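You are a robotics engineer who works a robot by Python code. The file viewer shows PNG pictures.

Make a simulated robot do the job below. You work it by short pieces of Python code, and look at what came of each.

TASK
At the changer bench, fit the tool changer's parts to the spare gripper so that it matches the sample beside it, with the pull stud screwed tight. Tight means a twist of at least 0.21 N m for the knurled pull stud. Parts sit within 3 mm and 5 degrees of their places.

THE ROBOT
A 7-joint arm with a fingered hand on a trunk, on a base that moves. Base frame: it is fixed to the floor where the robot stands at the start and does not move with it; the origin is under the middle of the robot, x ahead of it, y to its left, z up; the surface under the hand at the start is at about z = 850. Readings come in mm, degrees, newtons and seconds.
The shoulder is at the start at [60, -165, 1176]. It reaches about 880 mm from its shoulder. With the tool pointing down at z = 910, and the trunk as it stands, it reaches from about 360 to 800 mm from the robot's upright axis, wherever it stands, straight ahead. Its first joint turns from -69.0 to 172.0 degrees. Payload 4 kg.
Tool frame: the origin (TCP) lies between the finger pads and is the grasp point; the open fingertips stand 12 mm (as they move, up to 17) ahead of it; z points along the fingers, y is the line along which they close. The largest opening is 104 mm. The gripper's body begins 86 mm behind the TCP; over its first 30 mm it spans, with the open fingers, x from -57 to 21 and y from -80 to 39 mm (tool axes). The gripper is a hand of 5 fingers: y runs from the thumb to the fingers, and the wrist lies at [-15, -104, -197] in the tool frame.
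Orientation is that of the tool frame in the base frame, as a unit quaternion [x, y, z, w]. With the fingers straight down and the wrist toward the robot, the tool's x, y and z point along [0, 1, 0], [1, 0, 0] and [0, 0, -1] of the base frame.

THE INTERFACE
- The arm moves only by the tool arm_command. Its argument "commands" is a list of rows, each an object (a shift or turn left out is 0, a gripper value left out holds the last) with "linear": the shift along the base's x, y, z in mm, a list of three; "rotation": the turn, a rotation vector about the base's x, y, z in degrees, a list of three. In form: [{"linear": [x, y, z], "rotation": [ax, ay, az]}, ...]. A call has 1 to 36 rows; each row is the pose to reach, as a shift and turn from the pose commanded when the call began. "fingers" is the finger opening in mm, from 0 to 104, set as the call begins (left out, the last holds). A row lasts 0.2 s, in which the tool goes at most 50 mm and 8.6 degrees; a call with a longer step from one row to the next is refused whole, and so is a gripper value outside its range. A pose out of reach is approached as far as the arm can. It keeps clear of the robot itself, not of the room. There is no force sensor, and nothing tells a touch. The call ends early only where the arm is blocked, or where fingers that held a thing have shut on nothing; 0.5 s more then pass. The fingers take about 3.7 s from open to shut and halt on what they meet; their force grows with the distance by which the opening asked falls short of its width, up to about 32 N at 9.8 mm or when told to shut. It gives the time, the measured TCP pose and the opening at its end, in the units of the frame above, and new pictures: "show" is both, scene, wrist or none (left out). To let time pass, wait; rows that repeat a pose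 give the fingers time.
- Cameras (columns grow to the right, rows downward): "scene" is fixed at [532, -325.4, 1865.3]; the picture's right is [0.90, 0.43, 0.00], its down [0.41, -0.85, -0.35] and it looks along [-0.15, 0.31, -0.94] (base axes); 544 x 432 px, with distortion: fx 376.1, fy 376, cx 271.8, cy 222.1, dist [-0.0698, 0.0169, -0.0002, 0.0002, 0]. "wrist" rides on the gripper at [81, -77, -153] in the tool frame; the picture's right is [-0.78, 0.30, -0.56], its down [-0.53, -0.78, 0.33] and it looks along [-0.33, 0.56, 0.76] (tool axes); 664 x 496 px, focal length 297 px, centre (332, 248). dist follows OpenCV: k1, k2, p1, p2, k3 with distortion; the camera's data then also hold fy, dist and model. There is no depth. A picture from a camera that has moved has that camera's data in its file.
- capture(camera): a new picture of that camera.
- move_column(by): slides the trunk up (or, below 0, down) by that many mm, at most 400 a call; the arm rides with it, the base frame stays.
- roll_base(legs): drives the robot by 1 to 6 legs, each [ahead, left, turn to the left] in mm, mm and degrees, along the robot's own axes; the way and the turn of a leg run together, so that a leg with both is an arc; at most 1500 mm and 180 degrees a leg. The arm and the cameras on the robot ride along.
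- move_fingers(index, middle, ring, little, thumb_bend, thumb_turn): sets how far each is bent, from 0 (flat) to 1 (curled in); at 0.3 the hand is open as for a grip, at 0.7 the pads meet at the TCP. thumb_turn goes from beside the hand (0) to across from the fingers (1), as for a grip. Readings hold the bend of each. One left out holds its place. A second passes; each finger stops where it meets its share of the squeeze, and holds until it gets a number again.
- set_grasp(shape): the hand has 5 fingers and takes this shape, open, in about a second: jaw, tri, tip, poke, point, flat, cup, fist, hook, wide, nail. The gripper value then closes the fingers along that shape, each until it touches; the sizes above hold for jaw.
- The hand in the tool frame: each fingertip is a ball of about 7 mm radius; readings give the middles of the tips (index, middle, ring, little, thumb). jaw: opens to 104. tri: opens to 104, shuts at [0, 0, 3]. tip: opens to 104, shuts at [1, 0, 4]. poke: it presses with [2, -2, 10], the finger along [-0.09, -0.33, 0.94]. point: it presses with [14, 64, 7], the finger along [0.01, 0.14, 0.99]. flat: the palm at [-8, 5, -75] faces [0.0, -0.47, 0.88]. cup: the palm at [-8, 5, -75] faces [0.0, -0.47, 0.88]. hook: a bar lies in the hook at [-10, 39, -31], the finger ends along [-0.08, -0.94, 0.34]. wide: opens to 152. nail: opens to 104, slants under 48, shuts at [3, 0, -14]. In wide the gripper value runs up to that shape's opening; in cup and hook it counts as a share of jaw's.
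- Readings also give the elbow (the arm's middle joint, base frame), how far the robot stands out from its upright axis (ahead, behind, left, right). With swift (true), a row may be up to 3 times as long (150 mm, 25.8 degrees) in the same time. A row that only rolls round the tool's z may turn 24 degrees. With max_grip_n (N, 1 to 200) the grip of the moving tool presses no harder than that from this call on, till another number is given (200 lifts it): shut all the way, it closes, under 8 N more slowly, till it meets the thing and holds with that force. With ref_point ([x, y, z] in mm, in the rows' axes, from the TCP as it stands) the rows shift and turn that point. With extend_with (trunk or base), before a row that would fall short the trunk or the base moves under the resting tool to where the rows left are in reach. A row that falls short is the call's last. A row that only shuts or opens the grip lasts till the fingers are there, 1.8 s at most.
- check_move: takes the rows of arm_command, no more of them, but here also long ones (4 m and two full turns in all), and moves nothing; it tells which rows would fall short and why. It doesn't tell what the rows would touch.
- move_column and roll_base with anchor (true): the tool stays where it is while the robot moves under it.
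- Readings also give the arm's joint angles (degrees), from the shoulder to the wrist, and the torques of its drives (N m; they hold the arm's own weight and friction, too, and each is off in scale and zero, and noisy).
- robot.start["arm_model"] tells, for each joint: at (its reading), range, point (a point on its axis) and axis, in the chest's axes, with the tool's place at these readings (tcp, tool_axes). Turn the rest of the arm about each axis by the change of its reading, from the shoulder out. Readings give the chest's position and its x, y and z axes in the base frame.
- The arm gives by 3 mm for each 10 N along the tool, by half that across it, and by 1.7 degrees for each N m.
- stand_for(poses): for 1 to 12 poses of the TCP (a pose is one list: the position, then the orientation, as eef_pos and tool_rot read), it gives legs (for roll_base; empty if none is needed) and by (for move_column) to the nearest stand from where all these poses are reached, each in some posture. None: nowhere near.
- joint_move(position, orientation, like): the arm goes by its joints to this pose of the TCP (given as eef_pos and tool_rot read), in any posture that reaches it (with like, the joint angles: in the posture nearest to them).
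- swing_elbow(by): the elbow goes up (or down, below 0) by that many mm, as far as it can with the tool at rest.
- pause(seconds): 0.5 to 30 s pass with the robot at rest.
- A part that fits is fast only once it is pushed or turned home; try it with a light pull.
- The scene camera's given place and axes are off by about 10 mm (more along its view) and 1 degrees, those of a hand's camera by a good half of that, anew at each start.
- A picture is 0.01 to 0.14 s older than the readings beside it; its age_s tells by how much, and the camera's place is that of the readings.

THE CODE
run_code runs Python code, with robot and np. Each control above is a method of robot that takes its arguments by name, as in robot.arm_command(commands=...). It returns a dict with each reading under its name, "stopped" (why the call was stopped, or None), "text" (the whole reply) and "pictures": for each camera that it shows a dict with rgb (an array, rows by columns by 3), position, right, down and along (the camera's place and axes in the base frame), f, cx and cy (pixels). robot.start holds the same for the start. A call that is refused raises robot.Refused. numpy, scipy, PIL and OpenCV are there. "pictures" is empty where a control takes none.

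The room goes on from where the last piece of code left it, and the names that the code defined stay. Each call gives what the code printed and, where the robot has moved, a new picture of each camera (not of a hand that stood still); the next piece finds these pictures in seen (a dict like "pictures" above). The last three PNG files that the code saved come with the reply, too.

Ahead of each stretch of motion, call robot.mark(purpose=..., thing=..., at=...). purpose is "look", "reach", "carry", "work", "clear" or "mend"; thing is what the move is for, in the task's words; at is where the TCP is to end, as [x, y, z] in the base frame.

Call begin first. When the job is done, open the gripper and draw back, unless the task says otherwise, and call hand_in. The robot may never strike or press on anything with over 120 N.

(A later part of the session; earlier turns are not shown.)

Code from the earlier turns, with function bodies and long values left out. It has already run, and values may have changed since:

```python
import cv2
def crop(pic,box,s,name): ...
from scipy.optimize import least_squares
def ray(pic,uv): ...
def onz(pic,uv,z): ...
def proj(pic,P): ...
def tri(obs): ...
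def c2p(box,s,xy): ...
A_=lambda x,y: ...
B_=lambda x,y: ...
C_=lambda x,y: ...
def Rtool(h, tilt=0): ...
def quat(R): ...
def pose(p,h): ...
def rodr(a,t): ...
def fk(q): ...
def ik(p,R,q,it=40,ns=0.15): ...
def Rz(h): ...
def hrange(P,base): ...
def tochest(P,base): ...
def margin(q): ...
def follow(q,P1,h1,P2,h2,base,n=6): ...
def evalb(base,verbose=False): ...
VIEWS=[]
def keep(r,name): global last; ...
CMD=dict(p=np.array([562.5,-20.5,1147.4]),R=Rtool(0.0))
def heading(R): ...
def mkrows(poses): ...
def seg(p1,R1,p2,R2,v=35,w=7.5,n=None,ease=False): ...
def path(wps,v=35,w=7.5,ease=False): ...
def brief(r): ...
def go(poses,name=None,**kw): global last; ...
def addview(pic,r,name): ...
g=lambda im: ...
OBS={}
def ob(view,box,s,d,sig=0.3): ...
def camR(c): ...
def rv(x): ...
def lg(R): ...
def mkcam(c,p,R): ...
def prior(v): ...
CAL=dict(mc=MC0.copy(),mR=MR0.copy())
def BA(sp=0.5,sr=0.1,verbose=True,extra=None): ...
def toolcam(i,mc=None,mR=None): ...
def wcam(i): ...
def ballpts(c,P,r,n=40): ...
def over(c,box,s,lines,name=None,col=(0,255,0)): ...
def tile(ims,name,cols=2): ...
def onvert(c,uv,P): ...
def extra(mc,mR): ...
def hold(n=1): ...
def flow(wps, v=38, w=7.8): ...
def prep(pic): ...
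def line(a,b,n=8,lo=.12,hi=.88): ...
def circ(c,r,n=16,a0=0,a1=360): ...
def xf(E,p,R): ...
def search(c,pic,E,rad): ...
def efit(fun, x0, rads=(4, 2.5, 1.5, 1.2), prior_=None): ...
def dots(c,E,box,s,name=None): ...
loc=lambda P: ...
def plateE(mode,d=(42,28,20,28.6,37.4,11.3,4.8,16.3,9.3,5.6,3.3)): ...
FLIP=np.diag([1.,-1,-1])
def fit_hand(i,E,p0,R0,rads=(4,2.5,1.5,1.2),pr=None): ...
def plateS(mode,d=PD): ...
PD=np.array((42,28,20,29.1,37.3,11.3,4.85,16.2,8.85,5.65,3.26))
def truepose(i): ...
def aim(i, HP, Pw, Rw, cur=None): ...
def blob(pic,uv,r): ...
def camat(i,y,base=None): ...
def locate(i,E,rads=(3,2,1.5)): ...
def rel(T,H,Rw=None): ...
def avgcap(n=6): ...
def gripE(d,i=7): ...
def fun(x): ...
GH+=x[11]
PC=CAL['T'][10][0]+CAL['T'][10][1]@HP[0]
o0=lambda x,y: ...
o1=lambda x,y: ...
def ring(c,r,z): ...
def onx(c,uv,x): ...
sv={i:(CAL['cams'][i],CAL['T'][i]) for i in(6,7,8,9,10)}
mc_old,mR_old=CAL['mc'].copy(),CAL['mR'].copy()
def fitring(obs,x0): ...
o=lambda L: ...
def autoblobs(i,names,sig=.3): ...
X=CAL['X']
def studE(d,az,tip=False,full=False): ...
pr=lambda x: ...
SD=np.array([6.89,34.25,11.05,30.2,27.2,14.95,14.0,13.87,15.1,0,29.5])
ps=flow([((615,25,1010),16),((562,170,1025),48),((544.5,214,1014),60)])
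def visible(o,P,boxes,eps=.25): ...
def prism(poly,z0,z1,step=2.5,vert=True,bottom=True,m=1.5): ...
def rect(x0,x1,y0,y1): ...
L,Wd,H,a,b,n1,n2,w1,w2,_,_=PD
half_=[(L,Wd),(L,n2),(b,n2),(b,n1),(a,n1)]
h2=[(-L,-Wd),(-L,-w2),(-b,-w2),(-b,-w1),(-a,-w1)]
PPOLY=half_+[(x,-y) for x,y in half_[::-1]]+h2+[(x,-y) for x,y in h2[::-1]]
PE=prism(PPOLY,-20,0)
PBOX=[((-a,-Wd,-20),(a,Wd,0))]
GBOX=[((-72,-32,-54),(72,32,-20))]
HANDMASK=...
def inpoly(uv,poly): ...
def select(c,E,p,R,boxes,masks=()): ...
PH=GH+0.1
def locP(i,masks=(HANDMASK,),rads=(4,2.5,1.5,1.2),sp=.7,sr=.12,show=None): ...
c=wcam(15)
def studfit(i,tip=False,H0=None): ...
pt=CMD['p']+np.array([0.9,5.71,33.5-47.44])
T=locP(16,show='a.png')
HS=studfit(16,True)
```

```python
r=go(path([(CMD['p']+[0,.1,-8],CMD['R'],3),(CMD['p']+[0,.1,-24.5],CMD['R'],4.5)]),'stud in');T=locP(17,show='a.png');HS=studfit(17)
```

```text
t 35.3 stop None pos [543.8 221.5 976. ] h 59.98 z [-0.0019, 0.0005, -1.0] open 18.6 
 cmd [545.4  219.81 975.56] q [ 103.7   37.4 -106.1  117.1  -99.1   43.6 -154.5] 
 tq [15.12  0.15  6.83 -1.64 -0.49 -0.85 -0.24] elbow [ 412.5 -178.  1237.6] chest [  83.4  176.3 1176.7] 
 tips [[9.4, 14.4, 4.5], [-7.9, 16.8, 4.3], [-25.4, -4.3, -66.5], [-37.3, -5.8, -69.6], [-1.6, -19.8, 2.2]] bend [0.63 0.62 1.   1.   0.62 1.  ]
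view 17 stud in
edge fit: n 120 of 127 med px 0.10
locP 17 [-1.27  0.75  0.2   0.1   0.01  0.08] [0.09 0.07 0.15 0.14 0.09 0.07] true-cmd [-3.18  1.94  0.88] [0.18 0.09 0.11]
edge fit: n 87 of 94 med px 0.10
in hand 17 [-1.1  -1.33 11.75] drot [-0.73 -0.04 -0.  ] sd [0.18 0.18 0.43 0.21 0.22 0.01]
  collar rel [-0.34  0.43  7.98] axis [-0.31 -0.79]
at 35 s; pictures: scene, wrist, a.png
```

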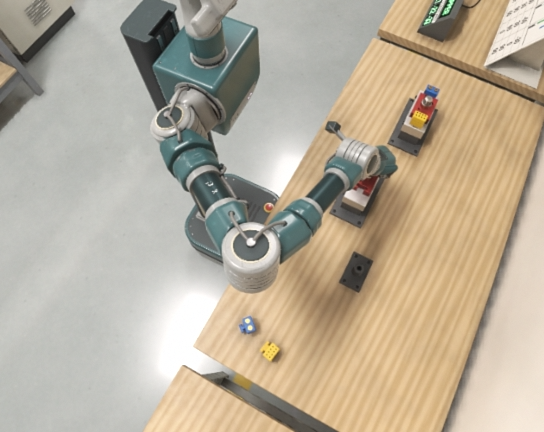

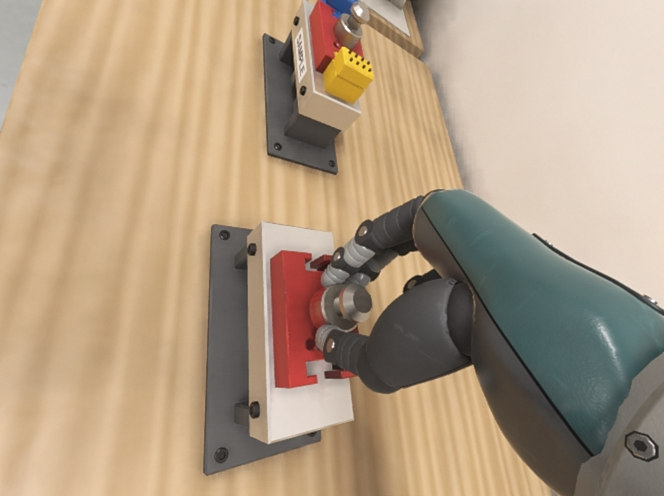

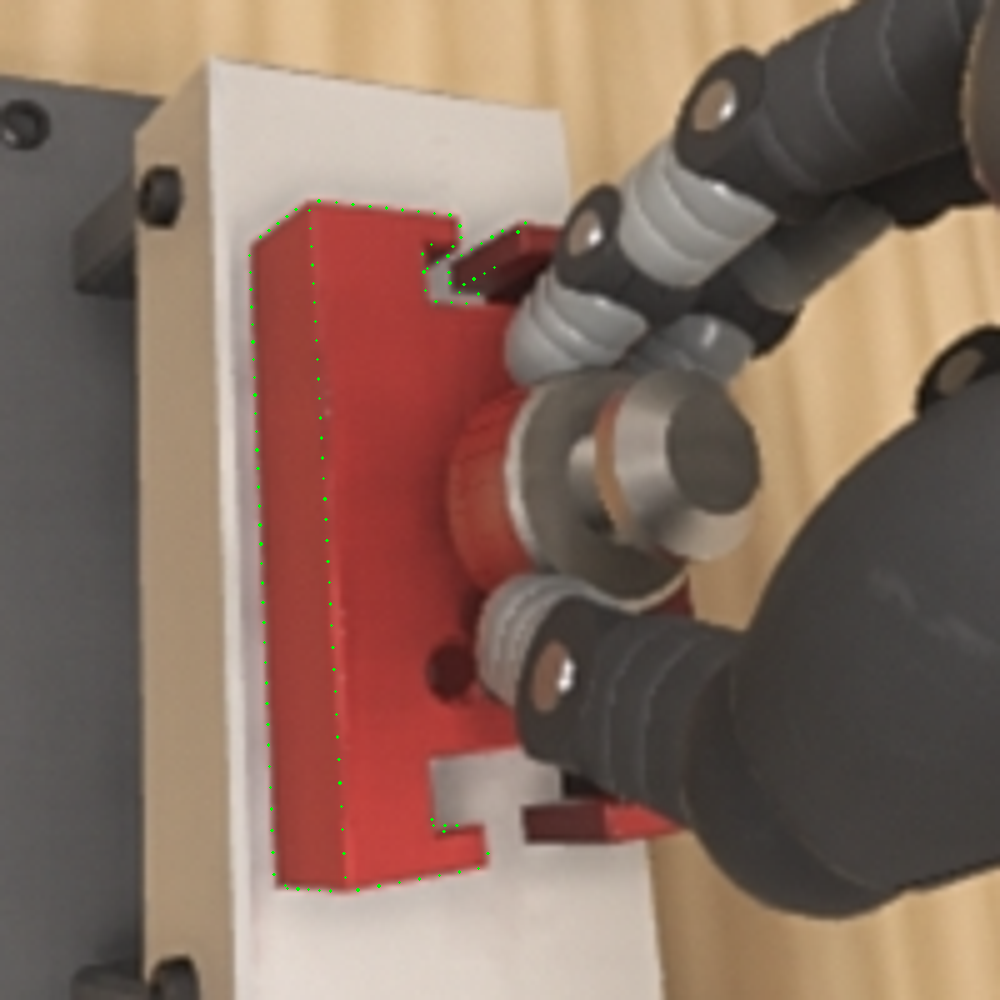

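```python
r=go(path([(CMD['p']+[0.2,0,-4],CMD['R'],2)]),'stud on thread');T=locP(18,show='a.png');HS=studfit(18)
```

```text
t 36.0 stop None pos [544.  220.  976.8] h 59.98 z [0.0024, 0.0014, -1.0] open 18.6 
 cmd [545.6  219.81 971.56] q [ 103.5   37.4 -106.2  117.   -99.2   43.5 -154.7] 
 tq [13.06 -0.52  5.13 -2.28 -0.66 -0.32 -0.37] elbow [ 414.3 -176.4 1238.1] chest [  82.7  177.  1177.7] 
 tips [[9.4, 14.4, 4.5], [-8.0, 15.2, 4.2], [-25.4, -4.3, -66.5], [-37.3, -5.8, -69.6], [0.1, -20.2, 2.8]] bend [0.63 0.63 1.   1.   0.59 1.  ]
view 18 stud on thread
edge fit: n 126 of 130 med px 0.10
locP 18 [-1.1   1.41 -0.4   0.06  0.02  0.1 ] [0.08 0.06 0.15 0.12 0.09 0.07] true-cmd [-2.9   2.04  4.67] [ 0.22 -0.04  0.11]
edge fit: n 86 of 94 med px 0.10
in hand 18 [-0.86 -1.7  11.79] drot [-0.21 -0.06 -0.  ] sd [0.18 0.19 0.44 0.21 0.23 0.01]
  collar rel [-0.23  0.34  7.73] axis [-0.2  -0.37]
at 36 s; pictures: scene, wrist, a.png
```

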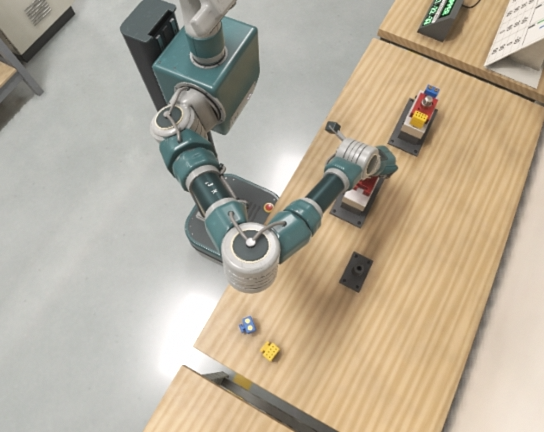

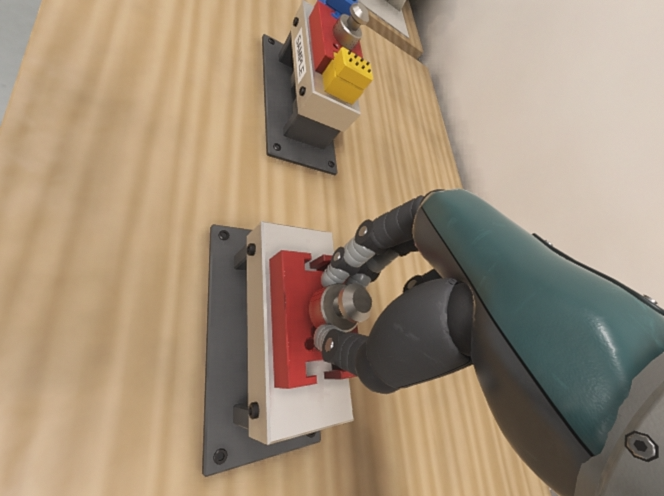

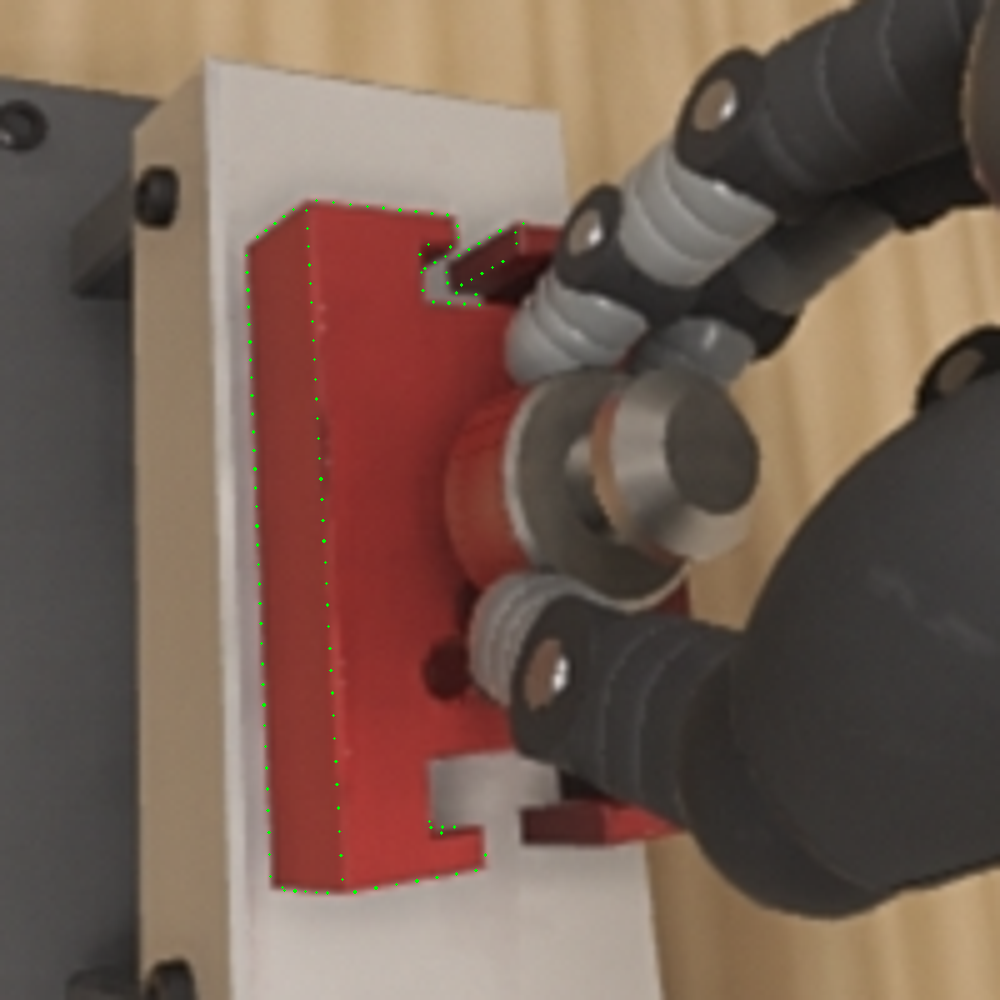

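```python
AXT=np.array([-.6,-.6,0])
AX=CMD['p']+CMD['R']@AXT; AX0=AX.copy()
def axc(h,z): 
    w=np.clip(h/60,0,1)
    return np.r_[AX0[:2]+(1-w)*np.array([-.6,.6]),z]
def tp(h,z): return (axc(h,z)-Rtool(h)@AXT,Rtool(h))
def stroke(h1,h2,z1,z2,w=15):
    n=max(0,int(np.ceil(abs(h2-h1)/w-2)));wts=np.r_[.3,.7,np.ones(n),.7,.3];ss=np.cumsum(wts)/wts.sum()
    return [tp(h1+(h2-h1)*s,z1+(z2-z1)*s) for s in ss]
ps=stroke(60,-150,972.3,971.6)
print(robot.check_move(commands=mkrows(ps))['text'])
robot.mark(purpose='work',thing='pull stud',at=ps[-1][0].tolist())
r=go(ps,'stroke1');CMD['h']=-150;T=locP(19,show='a.png');HS=studfit(19)
```

```text
would fall short: row 14, 15, 16 (row 14: joint 7 at its end (1 is at the shoulder); short by 1.0 mm and 155.0 degrees; another posture of the arm reaches the last pose; with extend_with the robot looks for a place from which the rows are in reach)
fingertips at the last pose, as now bent (base frame): [[535.0, 204.0, 968.0], [526.0, 218.0, 968.0], [535.0, 243.0, 1038.0], [530.0, 254.0, 1042.0], [561.0, 229.0, 969.0]]
t 39.5 stop None pos [543.9 219.2 975.3] h -149.75 z [-0.003, -0.0052, -1.0] open 19.0 
 cmd [545.   218.77 971.6 ] q [ 105.7    2.1 -114.9   72.6  -47.1  104.3   32.7] 
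 tq [16.47  1.97  3.9  -3.15 -0.08  0.21 -0.25] elbow [ 470.    19.8 1259.8] chest [  82.2  176.8 1177.8] 
 tips [[8.9, 16.4, 3.2], [-8.7, 15.2, 3.9], [-25.4, -4.3, -66.5], [-37.3, -5.8, -69.6], [0.7, -20.0, 1.4]] bend [0.63 0.63 1.   1.   0.59 1.  ]
view 19 stroke1
edge fit: n 136 of 148 med px 0.15
locP 19 [-0.16 -0.2   2.2   0.02  3.97  0.29] [0.17 0.05 0.26 0.1  0.17 0.07] true-cmd [-1.16 -0.18  5.18] [-0.27  4.11  0.65]
edge fit: n 90 of 94 med px 0.11
in hand 19 [-0.39 -1.38 11.36] drot [-0.05  0.09 -0.  ] sd [0.17 0.18 0.41 0.22 0.22 0.01]
  collar rel [ 1.18 -0.09  8.67] axis [4.11 0.39]
at 40 s; pictures: scene, wrist, a.png
```

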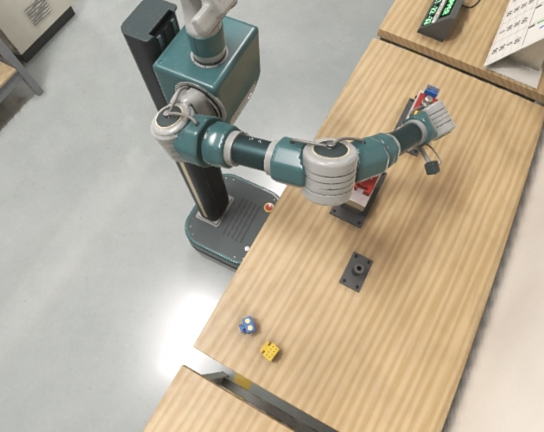

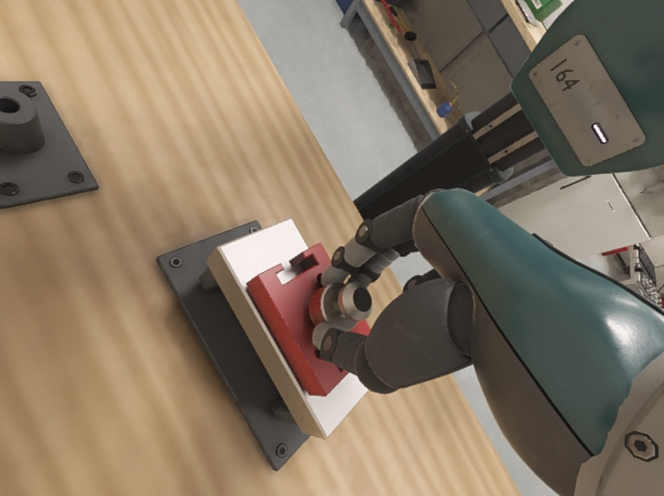

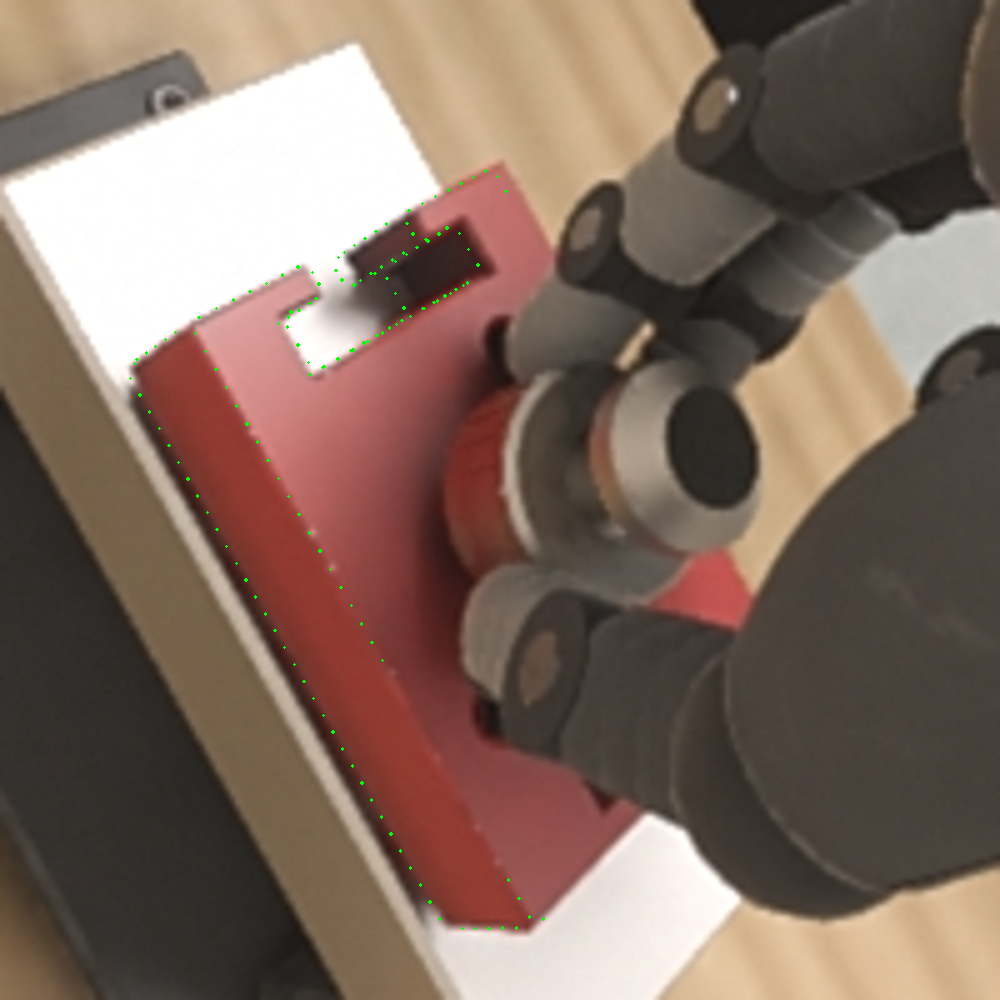

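```python
def efit(fun,x0,rads=(4,2.5,1.5,1.2),prior_=None,quiet=False):
    x=np.array(x0,float)
    for rad in rads:
        M=[search(c,p,E,rad) for c,p,E in fun(x)];k=1.5 if rad<2.2 else 4
        def fe(x): return np.concatenate([((proj(c,E[:,:3])-q)*n).sum(1)*w/.25 for (c,p,E),(q,n,w) in zip(fun(x),M)])
        def f(x):
            r=fe(x);r=np.sign(r)*k*np.sqrt(np.log1p((r/k)**2))*EW
            return np.r_[r,prior_(x)] if prior_ else r
        s=least_squares(f,x);x=s.x
    sd=np.sqrt(np.diag(np.linalg.pinv(s.jac.T@s.jac)));r=fe(x)
    if not quiet: print('edge fit: n',(r!=0).sum(),'of',len(r),'med px %.2f'%(np.median(np.abs(r[r!=0]))*.25))
    return x,sd
EW=0.6
def mkrows(poses):
    rows=[];prev=np.zeros(3)
    for p,R in poses:
        v=lg(R@CMD['R'].T);a=np.linalg.norm(v)
        if a>1e-6:
            v2=v*(a-360)/a
            if np.linalg.norm(v2-prev)<np.linalg.norm(v-prev): v=v2
        prev=v;rows.append(dict(linear=(p-CMD['p']).tolist(),rotation=v.tolist()))
    return rows
del CAL['cams'][19],CAL['T'][19]
crop(VIEWS[19]['pic'],(0,70,300,300),4,'b.png')
autoblobs(19,['g_fr','g_fl','s_nl','s_fl'])
for i in(15,16,17,18): autoblobs(i,['g_nl','g_nr','m_nr','m_fr'])
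c=wcam(19);dots(c,xf(select(c,PE,PC,Rz(PH),PBOX+GBOX,[HANDMASK]),PC,Rz(PH)),(220,210,420,410),5,'a.png')
```

```text
19 g_fr [-3.44  0.62]
19 g_fl [-5.46 -1.59]
19 s_nl [-0.84 -0.24]
19 s_fl [-1.44 -0.23]
15 g_nl [-1.12 -0.62]
15 g_nr [-0.76  0.64]
15 m_nr [ 0.77 -2.59]
15 m_fr [-1.24 -1.62]
16 g_nl [-0.83 -0.82]
16 g_nr [-0.61  0.34]
16 m_nr [ 0.51 -1.78]
16 m_fr [-1.28 -3.17]
17 g_nl [-0.69 -0.99]
17 g_nr [-0.21 -0.13]
17 m_nr [ 0.76 -2.53]
17 m_fr [-1.58 -2.56]
18 g_nl [-0.64 -0.88]
18 g_nr [-0.31  0.22]
18 m_nr [ 0.19 -2.31]
18 m_fr [-1.56 -2.52]
at 40 s; pictures: b.png, a.png
```

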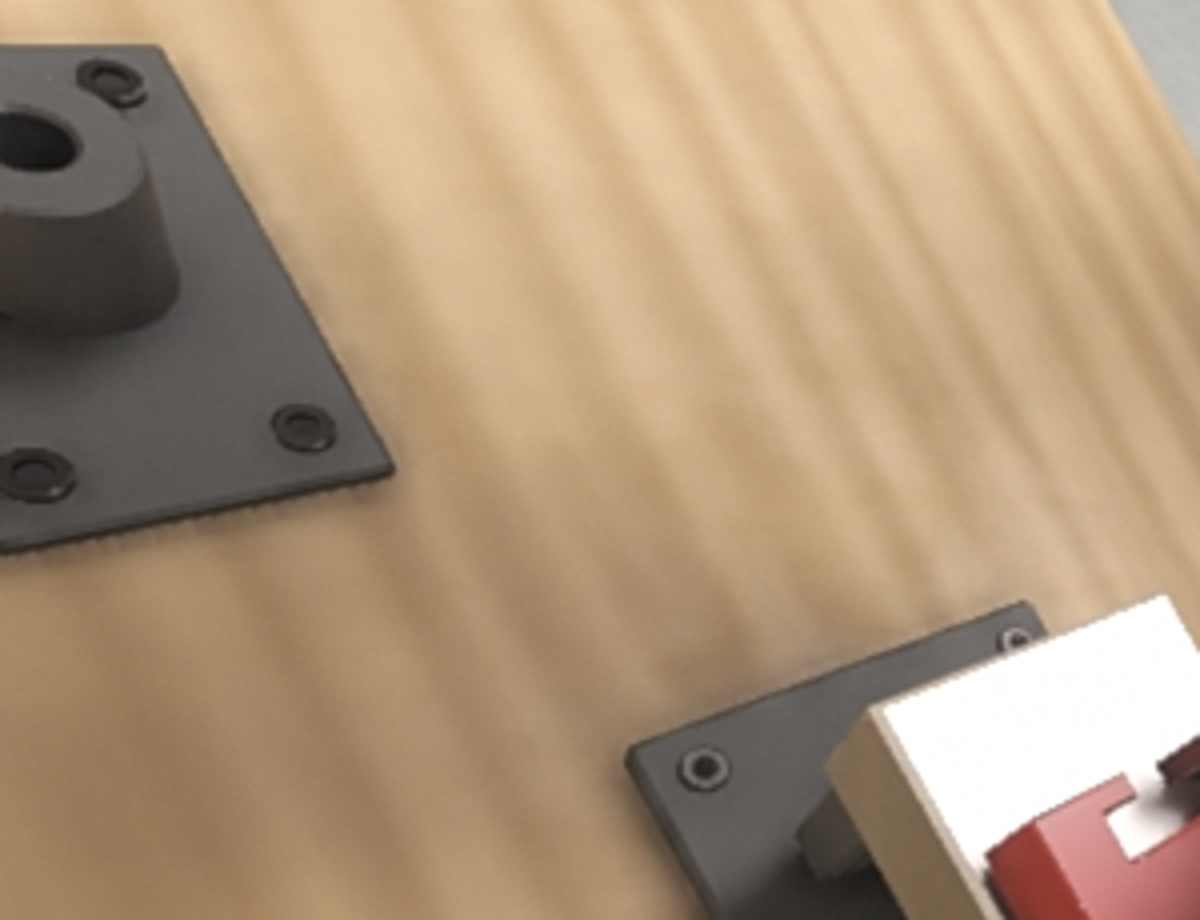

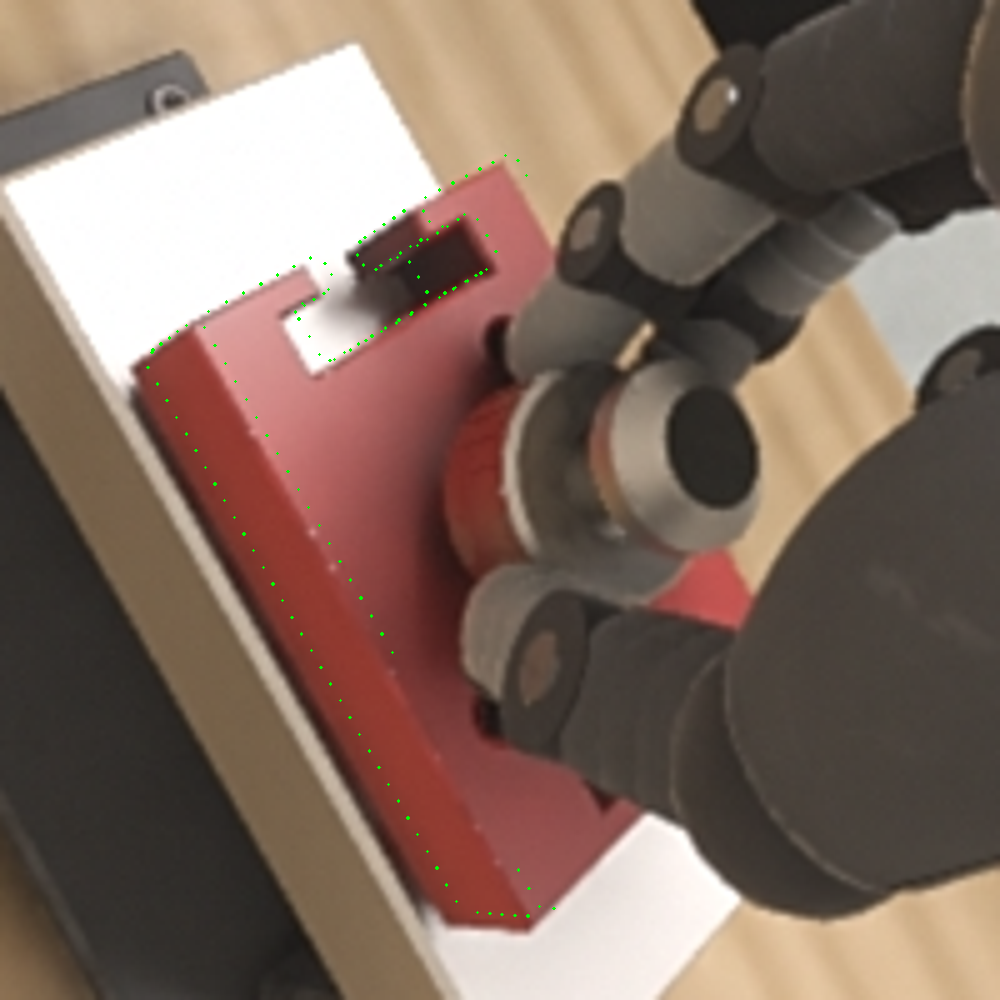

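```python
for n in ['g_nl','g_nr','m_nr','m_fr']:
    for i in(15,16,17,18): OBS[n].pop(i,None)
OBS['g_fl'].pop(19)
ob(19,(0,70),4,dict(g_fr=(705,768),g_nr=(1015,641),s_nl=(303,427),s_fl=(37,474),s_nr=(112,81)),.3)
ob(19,(0,0),1,dict(g_fl=(281.5,450.5)),.8)
ob(15,(240,0),6,dict(m_nr=(149,965),m_fr=(457,1049)),.35)
ob(15,(160,200),4,dict(g_nl=(217,173),g_fr=(526,873),g_nr=(200,952)),.35)
sv={i:(CAL['cams'][i],CAL['T'][i]) for i in(6,7,8,9,10,15,16,17,18)}
BA(extra=extra);X=CAL['X'];print(CAL['mc'])
```

```text
cost 59.77018126263353 dof 221
mount [ 3.27  1.48  3.76  0.15 -0.1   0.28] [0.44 0.48 0.83 0.09 0.08 0.08]
scene [-4.1  12.9  -8.57  0.1   0.38  0.65] [6.69 3.91 2.68 0.23 0.38 0.09]
0 [-0.02 -0.37  0.18  0.02 -0.04 -0.1 ]
1 [ 0.02 -0.11 -0.31  0.    0.02  0.01]
2 [ 0.05  0.07 -0.21  0.04  0.02 -0.12]
3 [ 0.75 -0.14  0.14 -0.08 -0.01  0.07]
4 [-0.7   0.16  0.25 -0.    0.02  0.01]
6 [ 0.31 -0.45  0.24 -0.07 -0.02  0.07]
7 [0.02 0.75 0.58 0.03 0.   0.02]
11 [-0.65 -0.37 -0.16 -0.02  0.04 -0.1 ]
12 [ 0.27  0.8  -0.1   0.08 -0.08 -0.03]
13 [ 0.33 -0.1  -0.04 -0.08  0.05  0.09]
14 [-0.32  0.11 -0.76 -0.    0.02 -0.01]
15 [ 0.08 -0.33 -0.19 -0.04 -0.02 -0.06]
19 [-0.18  0.18  0.32 -0.02 -0.03  0.11]
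pc [ 653.81 -261.97  871.72] [0.4  0.32 0.95] {}
ph1 [ 650.18 -239.63  871.83] [0.39 0.3  0.95] {}
ph2 [ 653.86 -287.56  871.73] [0.43 0.35 0.95] {}
b1 [ 423.72 -253.66  891.15] [0.46 0.66 1.95] {}
b2 [ 436.48 -265.95  891.16] [0.48 0.7  1.94] {}
s_nl [607.88  36.05 856.22] [0.27 0.25 0.92] {}
s_fl [645.59  34.65 856.23] [0.31 0.26 0.92] {12: [-0.2, -0.8]}
s_nr [604.79 -41.73 856.32] [0.29 0.27 0.92] {}
s_fr [642.81 -43.11 856.24] [0.33 0.29 0.92] {}
pA [ 660.87 -311.41  871.76] [0.48 0.42 0.96] {}
pB [ 702.09 -274.22  871.79] [0.46 0.38 0.96] {3: [1.0, -0.6], 4: [-0.6, 0.1]}
pC [ 646.83 -212.57  871.74] [0.51 0.46 0.96] {}
pD [ 605.46 -248.98  871.69] [0.5  0.41 0.96] {}
y1 [ 517.79 -283.46  889.28] [0.42 0.41 0.97] {}
y4 [ 513.   -306.97  889.32] [0.45 0.45 0.97] {}
y5 [ 508.01 -281.24  889.32] [0.42 0.41 0.97] {}
y8 [ 503.05 -304.83  889.34] [0.45 0.45 0.97] {}
j1 [ 498.52 -626.23  874.35] [0.92 1.36 1.4 ] {}
j2 [ 478.18 -642.31  874.34] [0.95 1.42 1.4 ] {}
j3 [ 462.91 -654.12  874.34] [0.98 1.47 1.4 ] {}
j4 [ 463.26 -723.38  874.34] [1.1  1.89 1.41] {}
g_fr [579.1  129.39 858.74] [0.29 0.28 0.94] {}
g_nr [501.37 131.96 858.69] [0.3  0.31 0.94] {19: [0.3, 0.5]}
t_nr [508.84 148.48 933.49] [0.41 0.41 1.13] {'S': [-0.6, -0.2]}
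t_fr [572.65 146.11 933.5 ] [0.59 0.54 1.14] {}
t_nl [514.64 291.6  933.5 ] [0.53 0.52 1.14] {'S': [-0.6, -0.0]}
t_fl [577.84 289.33 933.51] [0.62 0.48 1.14] {}
g_fl [585.63 307.17 858.71] [0.48 0.47 0.95] {19: [0.4, -2.0]}
g_nl [507.71 309.87 858.73] [0.44 0.46 0.95] {}
m_fr [650.06 427.26 858.72] [0.71 0.71 0.95] {}
m_nr [572.08 429.96 858.72] [0.64 0.71 0.95] {}
st [625.15  -3.72 925.08] [0.44 0.34 1.03] {}
[  83.47  -75.02 -148.64]
at 40 s; pictures: none, as the robot has not moved
```

```python
vs=[9,10,15,16,17,18,19]
MASK9=[(330,235),(365,205),(420,180),(664,180),(664,496),(520,496),(385,412),(300,375),(303,342),(360,345),(372,318),(395,295)]
PC=np.array([543.4,219.0,956.0])
ES={}
for i in vs:
    c=camat(i,np.zeros(6),prior(VIEWS[i]))[0];ES[i]=select(c,PE,PC,Rz(PH),PBOX+GBOX,[MASK9 if i<11 else HANDMASK])
    if i==19: ES[i]=ES[i][~((ES[i][:,2]<-19.9)&(ES[i][:,1]<-27.9))]
mc1,mR1=CAL['mc'].copy(),CAL['mR'].copy();PR={i:prior(VIEWS[i]) for i in vs}
def cams_(x):
    out={}
    for k,i in enumerate(vs):
        y=x[10+6*k:16+6*k];p=PR[i][0]+y[:3];R=rv(y[3:])@PR[i][1]
        out[i]=(mkcam(VIEWS[i]['pic'],p+R@(mc1+x[:3]),R@rv(x[3:6])@mR1),(p,R))
    return out
def fun(x):
    C=cams_(x);return [(C[i][0],VIEWS[i]['pic'],xf(ES[i],PC+x[6:9],Rz(PH+x[9]))) for i in vs]
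x,sd=efit(fun,np.zeros(10+6*len(vs)),(4,2.5,1.5,1.2),lambda x:x/np.r_[.45,.45,.3,.09,.08,.08,5,5,5,2,np.tile([.55,.55,.55,.1,.1,.1],len(vs))])
print(x[:10],sd[:10]);print(x[10:].reshape(-1,6))
C=cams_(x);CAL['mc']=mc1+x[:3];CAL['mR']=rv(x[3:6])@mR1;PC=PC+x[6:9];PH+=x[9];print(PC,PH,CAL['mc'])
for i in vs: CAL['cams'][i],CAL['T'][i]=C[i];print(i,'true-cmd',C[i][1][0]-VIEWS[i]['cp'])
for i in(16,17,18,19): HS=studfit(i,i<17)
def studz(i):
    # height of the stud, with its axis held on the hole
    c=CAL['cams'][i];d=c['position']-PC;az=np.degrees(np.arctan2(d[1],d[0]));E=studE(SD,az)[:54]
    best=None
    for z0 in np.arange(0,9.1,1.5):
        g=search(c,VIEWS[i]['pic'],xf(E,PC+[0,0,z0],np.eye(3)),1.2)
        x,sd=efit(lambda x:[(c,VIEWS[i]['pic'],xf(studE(SD,az),PC+x,np.eye(3)))],[0,0,z0],(2,1.2),lambda x:np.r_[x[:2]@[np.cos(np.radians(az)),np.sin(np.radians(az))]/.02,x[:2]/1.],True)
        E2=xf(studE(SD,az),PC+x,np.eye(3));q,n,w=search(c,VIEWS[i]['pic'],E2,1.2);sc=(w*(np.abs(((proj(c,E2[:,:3])-q)*n).sum(1))<.4)).sum()
        if best is None or sc>best[0]: best=(sc,x)
    print('stud on axis',i,best);return best[1][2]
for i in(17,18,19): studz(i)
```

```text
edge fit: n 984 of 1051 med px 0.11
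[ 0.35 -0.07  0.   -0.08  0.01 -0.01  0.77  0.66 -0.02 -0.07] [0.27 0.27 0.3  0.06 0.06 0.08 0.26 0.26 0.4  0.1 ]
[[ 0.32 -0.24 -0.06 -0.02 -0.04 -0.03]
 [ 0.1   0.03 -0.22 -0.02 -0.04 -0.05]
 [ 0.37 -0.4   0.24 -0.02 -0.01 -0.03]
 [-0.51 -0.5   0.65  0.01  0.02 -0.  ]
 [-0.35  0.19  0.11  0.03  0.01  0.  ]
 [-0.2   0.82 -0.43  0.02  0.01  0.01]
 [ 0.27  0.09 -0.3   0.02  0.03  0.11]]
[544.17 219.66 955.98] 88.02313428815762 [  83.82  -75.1  -148.64]
9 true-cmd [-1.11  0.56  4.24]
10 true-cmd [-0.84  0.79  6.73]
15 true-cmd [-2.01  1.13  1.54]
16 true-cmd [-1.96  1.31  1.36]
17 true-cmd [-2.26  1.38  0.8 ]
18 true-cmd [-2.    1.45  4.64]
19 true-cmd [-0.73  0.11  2.68]
edge fit: n 104 of 108 med px 0.12
in hand 16 [-1.09 -1.01 11.66] drot [ 0.27 -0.47  0.  ] sd [0.25 0.22 0.53 0.15 0.16 0.01]
  collar rel [-0.32 -0.05 33.77] axis [-0.14  0.38]
edge fit: n 87 of 94 med px 0.11
in hand 17 [-1.06 -0.71 12.11] drot [-0.8  -0.09 -0.  ] sd [0.24 0.26 0.59 0.29 0.32 0.01]
  collar rel [-0.48  0.41  8.26] axis [-0.4  -0.75]
edge fit: n 86 of 94 med px 0.10
in hand 18 [-0.9  -1.   12.38] drot [-0.22 -0.04 -0.  ] sd [0.25 0.26 0.6  0.33 0.33 0.01]
  collar rel [-0.28  0.32  7.83] axis [-0.2  -0.35]
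edge fit: n 90 of 94 med px 0.11
in hand 19 [-0.47 -0.66 12.02] drot [-0.04  0.1  -0.  ] sd [0.23 0.24 0.53 0.31 0.31 0.01]
  collar rel [ 0.4  -0.09  6.27] axis [0.16 0.38]
stud on axis 17 (np.float64(71.02610537456587), array([-0.02,  0.12,  7.32]))
stud on axis 18 (np.float64(67.37816724593704), array([-0.04,  0.19,  7.35]))
stud on axis 19 (np.float64(73.09601409579386), array([0.08, 0.24, 5.69]))
at 40 s; pictures: none, as the robot has not moved
```

```python
def locP(i,masks=(HANDMASK,),rads=(4,2.5,1.5,1.2),sp=.7,sr=.1,show=None,boxes=()):
    b=prior(VIEWS[i]);c=camat(i,np.zeros(6),b)[0];E=select(c,PE,PC,Rz(PH),PBOX+GBOX+list(boxes),masks)
    E=xf(E[~((E[:,2]<-19.9)&(E[:,1]<-27.9))],PC,Rz(PH))
    x,sd=efit(lambda x:[(camat(i,x,b)[0],VIEWS[i]['pic'],E)],np.zeros(6),rads,lambda x:x/[sp,sp,sp,sr,sr,sr])
    c,T=camat(i,x,b);print('locP',i,x,'true-cmd',T[0]-VIEWS[i]['cp'],lg(T[1]@VIEWS[i]['cR'].T));CAL['cams'][i]=c;CAL['T'][i]=T
    if show: dots(c,E,(220,210,420,410),5,show)
    return T
def regrip_turn(h0,h1,h2,zc,grip,name,pitch=3.,w=15):
    z1=PC[2]+zc+12.6-.8;z2=z1-pitch*(h1-h2)/360-.3
    robot.mark(purpose='reach',thing='pull stud',at=tp(h1,z1)[0].tolist())
    r=go(hold(1)+stroke(h0,h1,z1,z1,20),fingers=42)
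    if r['stopped']: return
    robot.mark(purpose='work',thing='pull stud',at=tp(h2,z2)[0].tolist())
    r=go(hold(1),name+' grip',fingers=8,max_grip_n=grip)
    if r['stopped']: return
    r=go(stroke(h1,h2,z1,z2,w),name);CMD['h']=h2
    for i in(len(VIEWS)-2,len(VIEWS)-1): locP(i);studz(i)
    tile([crop(VIEWS[i]['pic'],(270,230,400,380),5,'a.png') for i in(-2,-1)],'a.png')
regrip_turn(-150,60,-150,5.7,20,'stroke2')
```

```text
t 44.3 stop None pos [544.5 220.3 972.2] h 59.98 z [-0.0014, 0.0024, -1.0] open 42.9 
 cmd [545.6  219.81 973.48] q [ 119.2   31.1 -125.3  117.   -93.    28.  -152. ] 
 tq [14.15  0.07  4.77 -2.31 -0.32 -0.64 -0.19] elbow [ 405.  -149.8 1312.4] chest [  83.6  176.7 1177.1] 
 tips [[8.5, 27.9, 4.0], [-9.5, 28.0, 3.6], [-24.4, -6.6, -55.8], [-37.8, -7.3, -62.6], [-0.4, -29.6, 3.7]] bend [0.54 0.54 0.95 0.96 0.53 1.  ]
t 46.3 stop None pos [544.5 220.1 971.9] h 59.98 z [-0.0014, 0.0024, -1.0] open 20.4 
 cmd [545.6  219.81 973.48] q [ 119.3   31.2 -125.3  117.1  -93.3   28.  -151.7] 
 tq [15.61 -0.08  6.21 -1.77 -0.22 -0.95 -0.17] elbow [ 405.  -149.8 1312.4] chest [  84.   176.5 1177.1] 
 tips [[8.6, 16.8, 4.3], [-7.9, 16.3, 4.0], [-24.7, -7.0, -64.0], [-36.8, -6.4, -69.1], [0.6, -19.4, 2.7]] bend [0.62 0.63 1.   1.   0.6  1.  ]
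view 20 stroke2 grip
t 50.5 stop None pos [543.6 219.7 972.5] h -149.75 z [-0.002, -0.0035, -1.0] open 19.4 
 cmd [545.   218.77 971.43] q [ 105.8    2.2 -115.3   73.2  -46.9  103.5   32.8] 
 tq [18.25  2.49  3.81 -1.9   0.41  1.48 -0.14] elbow [ 470.9   19.8 1262.2] chest [  84.5  179.4 1175.6] 
 tips [[9.0, 15.9, 4.0], [-8.0, 16.7, 4.5], [-24.7, -4.2, -65.6], [-37.6, -5.4, -71.3], [0.5, -20.0, 3.4]] bend [0.63 0.63 1.   1.   0.6  1.  ]
view 21 stroke2
edge fit: n 118 of 121 med px 0.10
locP 20 [-0.02  0.06  0.63  0.01 -0.01  0.03] true-cmd [-1.44  0.16 -0.53] [0.16 0.12 0.01]
stud on axis 20 (np.float64(69.65304256183526), array([-0.04,  0.18,  6.46]))
edge fit: n 107 of 118 med px 0.20
locP 21 [ 0.05 -0.    0.21 -0.01  0.01 -0.04] true-cmd [-0.72  0.93  0.86] [-0.22  0.04  0.22]
stud on axis 21 (np.float64(72.71688207783531), array([0.15, 0.47, 5.17]))
at 51 s; pictures: scene, wrist, a.png
```

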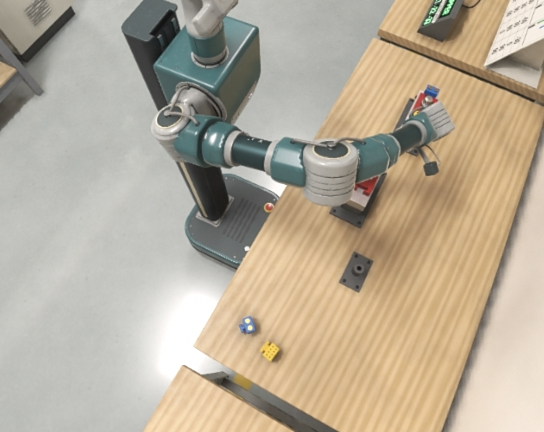

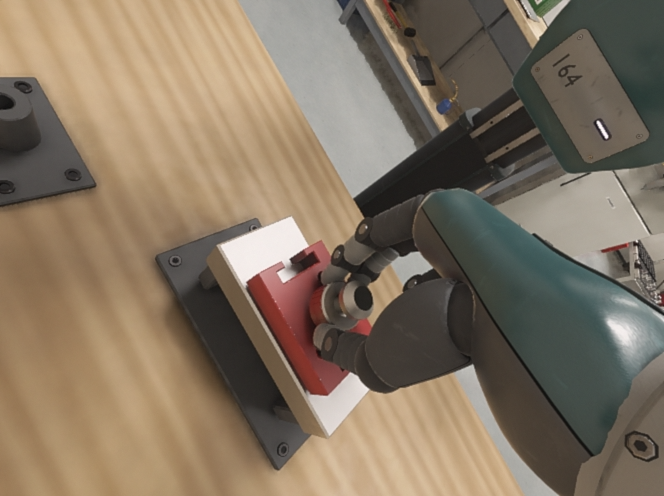

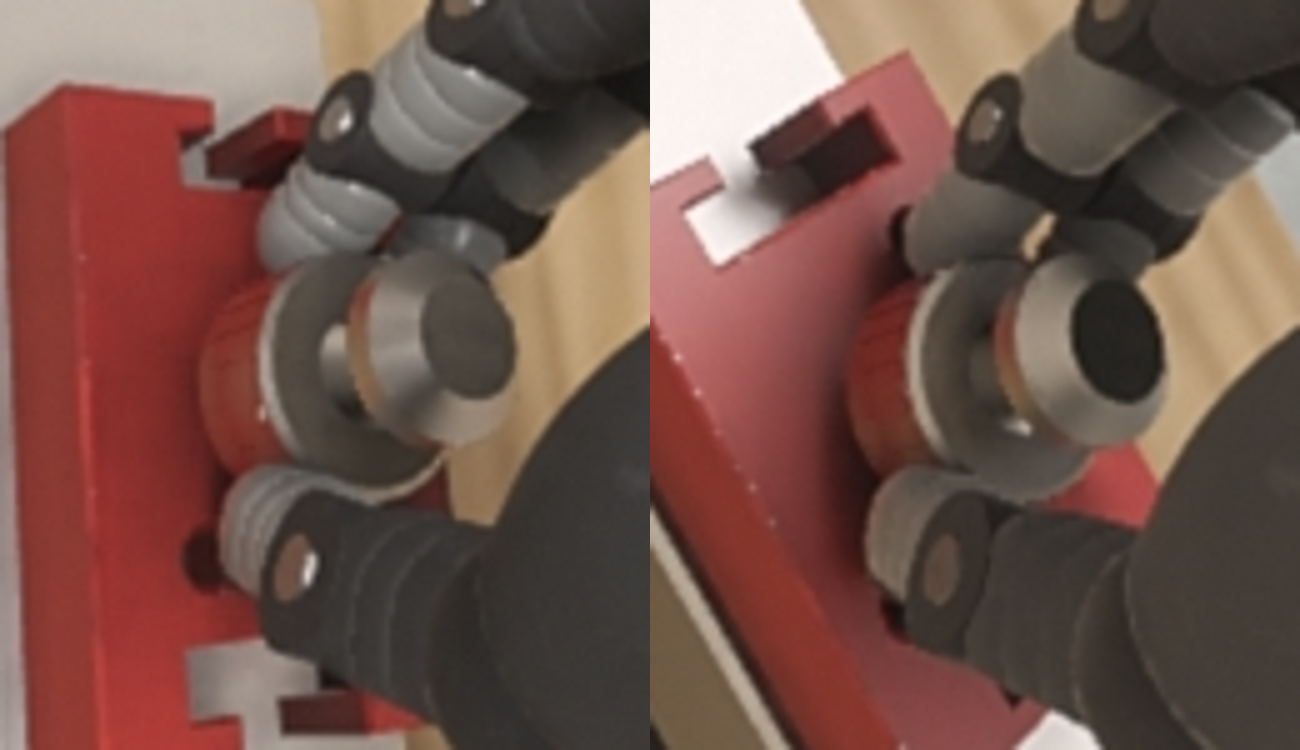

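```python
ps=stroke(-150,-290,971.4,970.9,10)
print([round(heading(R)) for p,R in ps]);print(robot.check_move(commands=mkrows(ps))['text'])
q=np.array(last['joint angles']);base=(80,180,0,1176.5)
for h in range(-150,-301,-15):
    q,e,a,Pp=ik(tochest((545,219,971),base),Rtool(h),q,20,ns=.03);print(h,q.round(),round(e,1),Pp[3].round()+[83,177,1176])
```

```text
[-153, -160, -170, -180, 170, 160, 150, 140, 130, 120, 110, 100, 90, 80, 73, 70]
every row is in reach
fingertips at the last pose, as now bent (base frame): [[541.0, 239.0, 967.0], [557.0, 233.0, 967.0], [566.0, 209.0, 1036.0], [576.0, 203.0, 1042.0], [536.0, 203.0, 968.0]]
-150 [ 105.    2. -116.   72.  -47.  103.   32.] 0.0 [ 471.   20. 1260.]
-165 [ 105.    5. -116.   72.  -42.  100.   43.] 0.0 [ 471.    4. 1256.]
-180 [ 105.    9. -115.   73.  -38.   94.   54.] 0.0 [ 470.  -17. 1254.]
-195 [ 105.   13. -115.   76.  -35.   87.   66.] 0.0 [ 467.  -43. 1254.]
-210 [ 105.   18. -115.   81.  -34.   78.   78.] 0.0 [ 461.  -69. 1255.]
-225 [ 106.   22. -115.   86.  -34.   68.   90.] 0.0 [ 452.  -95. 1258.]
-240 [ 108.   26. -117.   93.  -35.   57.  103.] 0.0 [ 441. -118. 1265.]
-255 [ 111.   29. -120.   99.  -38.   45.  117.] 0.0 [ 429. -134. 1279.]
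-270 [ 117.   29. -126.  106.  -42.   33.  134.] 0.0 [ 416. -137. 1305.]
-285 [ 126.   25. -137.  112.  -44.   18.  152.] 0.0 [ 402. -115. 1351.]
-300 [ 136.   14. -147.  117.  -36.    3.  164.] 20.9 [ 381.  -53. 1407.]
at 51 s; pictures: scene, wrist
```

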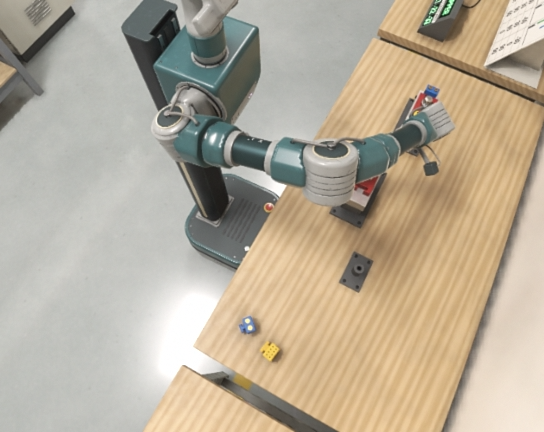

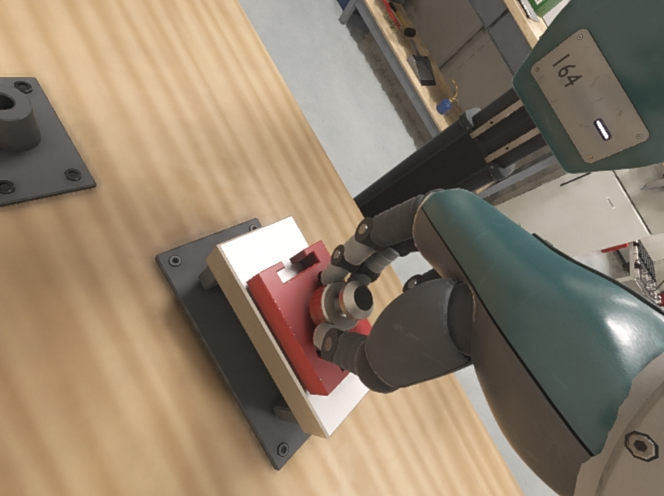

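```python
robot.mark(purpose='work',thing='pull stud',at=tp(-260,971)[0].tolist())
r=go(stroke(-150,-260,971.43,971.1),'stroke2b');CMD['h']=-260
locP(22);studz(22)
def regrip_turn(h0,h1,h2,zc,grip,name,pitch=1.5,w=15,f=8):
    z1=PC[2]+zc+12.4;z2=z1-pitch*(h1-h2)/360-.2
    robot.mark(purpose='reach',thing='pull stud',at=tp(h1,z1)[0].tolist())
    r=go(hold(1)+stroke(h0,h1,CMD['p'][2],z1,20),fingers=42)
    if r['stopped']: return
    robot.mark(purpose='work',thing='pull stud',at=tp(h2,z2)[0].tolist())
    r=go(hold(1),name+' grip',fingers=f,max_grip_n=grip)
    if r['stopped']: return
    r=go(stroke(h1,h2,z1,z2,w),name);CMD['h']=h2
    for i in(len(VIEWS)-2,len(VIEWS)-1): locP(i);studz(i)
    tile([crop(VIEWS[i]['pic'],(270,230,400,380),5,'a.png') for i in(-2,-1)],'a.png')
if not r['stopped']: regrip_turn(-260,55,-260,5.0,20,'stroke3')
```

```text
t 52.8 stop None pos [544.7 221.  971.2] h 100.21 z [0.0002, -0.002, -1.0] open 19.5 
 cmd [544.52 220.08 971.1 ] q [ 119.5   25.1 -130.3  101.9  -27.6   37.3  114.2] 
 tq [15.65  0.09  5.08 -1.09  0.95  0.63 -0.01] elbow [ 419.8 -115.4 1321.4] chest [  83.2  176.3 1176.3] 
 tips [[9.0, 15.9, 4.0], [-8.0, 16.7, 4.5], [-24.7, -4.2, -65.6], [-37.6, -5.4, -71.3], [0.5, -20.0, 3.4]] bend [0.63 0.63 1.   1.   0.61 1.  ]
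view 22 stroke2b
edge fit: n 139 of 154 med px 0.17
locP 22 [-0.44  0.06  0.48 -0.07 -0.05  0.4 ] true-cmd [-0.92  0.43  0.89] [-0.16 -0.06  0.68]
stud on axis 22 (np.float64(65.97226610937199), array([-0.25,  0.19,  5.45]))
t 58.7 stop None pos [544.1 219.9 973.3] h 54.98 z [-0.0032, 0.0031, -1.0] open 41.5 
 cmd [545.62 219.88 973.38] q [ 120.3   30.4 -125.9  118.5 -100.1   29.2 -140.1] 
 tq [14.07 -0.5   5.13 -2.35 -0.36 -0.39 -0.21] elbow [ 407.1 -143.2 1315.7] chest [  82.5  176.2 1175.9] 
 tips [[9.5, 28.7, 3.6], [-9.3, 27.9, 4.6], [-23.8, -7.3, -54.7], [-35.9, -9.8, -61.6], [0.5, -28.8, 2.8]] bend [0.54 0.54 0.95 0.96 0.54 1.  ]
t 60.0 stop None pos [543.5 220.3 972.5] h 54.98 z [-0.0032, 0.0031, -1.0] open 20.7 
 cmd [545.62 219.88 973.38] q [ 120.3   30.4 -125.9  118.5 -100.2   29.2 -139.9] 
 tq [15.19  0.17  5.47 -3.05 -0.38 -0.42 -0.32] elbow [ 409.1 -144.6 1319.2] chest [  82.5  176.3 1175.9] 
 tips [[8.3, 16.9, 3.9], [-7.7, 17.6, 3.2], [-25.4, -7.1, -59.6], [-35.7, -7.3, -65.5], [0.6, -21.2, 3.0]] bend [0.62 0.62 0.98 1.   0.61 1.  ]
view 23 stroke3 grip
t 65.0 stop None pos [543.5 220.3 972.1] h 99.64 z [-0.0025, 0.0058, -1.0] open 19.1 
 cmd [544.52 220.08 971.87] q [ 119.    25.7 -129.6  102.2  -28.7   37.1  115.5] 
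 tq [15.26 -0.62  5.77 -1.83  0.72  0.02 -0.11] elbow [ 420.4 -121.2 1317.2] chest [  83.   175.8 1176.2] 
 tips [[8.4, 15.2, 4.2], [-9.4, 16.4, 3.3], [-24.6, -3.7, -66.6], [-37.3, -6.2, -71.8], [-1.0, -18.3, 2.7]] bend [0.63 0.63 1.   1.   0.62 1.  ]
view 24 stroke3
edge fit: n 115 of 121 med px 0.10
locP 23 [ 0.33  0.05  0.06 -0.01  0.02  0.01] true-cmd [-2.38  0.81  0.11] [0.16 0.21 0.03]
stud on axis 23 (np.float64(70.15750310596835), array([-0.01,  0.13,  5.06]))
edge fit: n 131 of 149 med px 0.20
locP 24 [-0.19  0.9   0.46 -0.1  -0.04  0.48] true-cmd [-2.14  0.25  0.73] [0.2  0.09 0.13]
stud on axis 24 (np.float64(65.94540170437783), array([-0.24,  0.19,  4.04]))
at 65 s; pictures: scene, wrist, a.png
```

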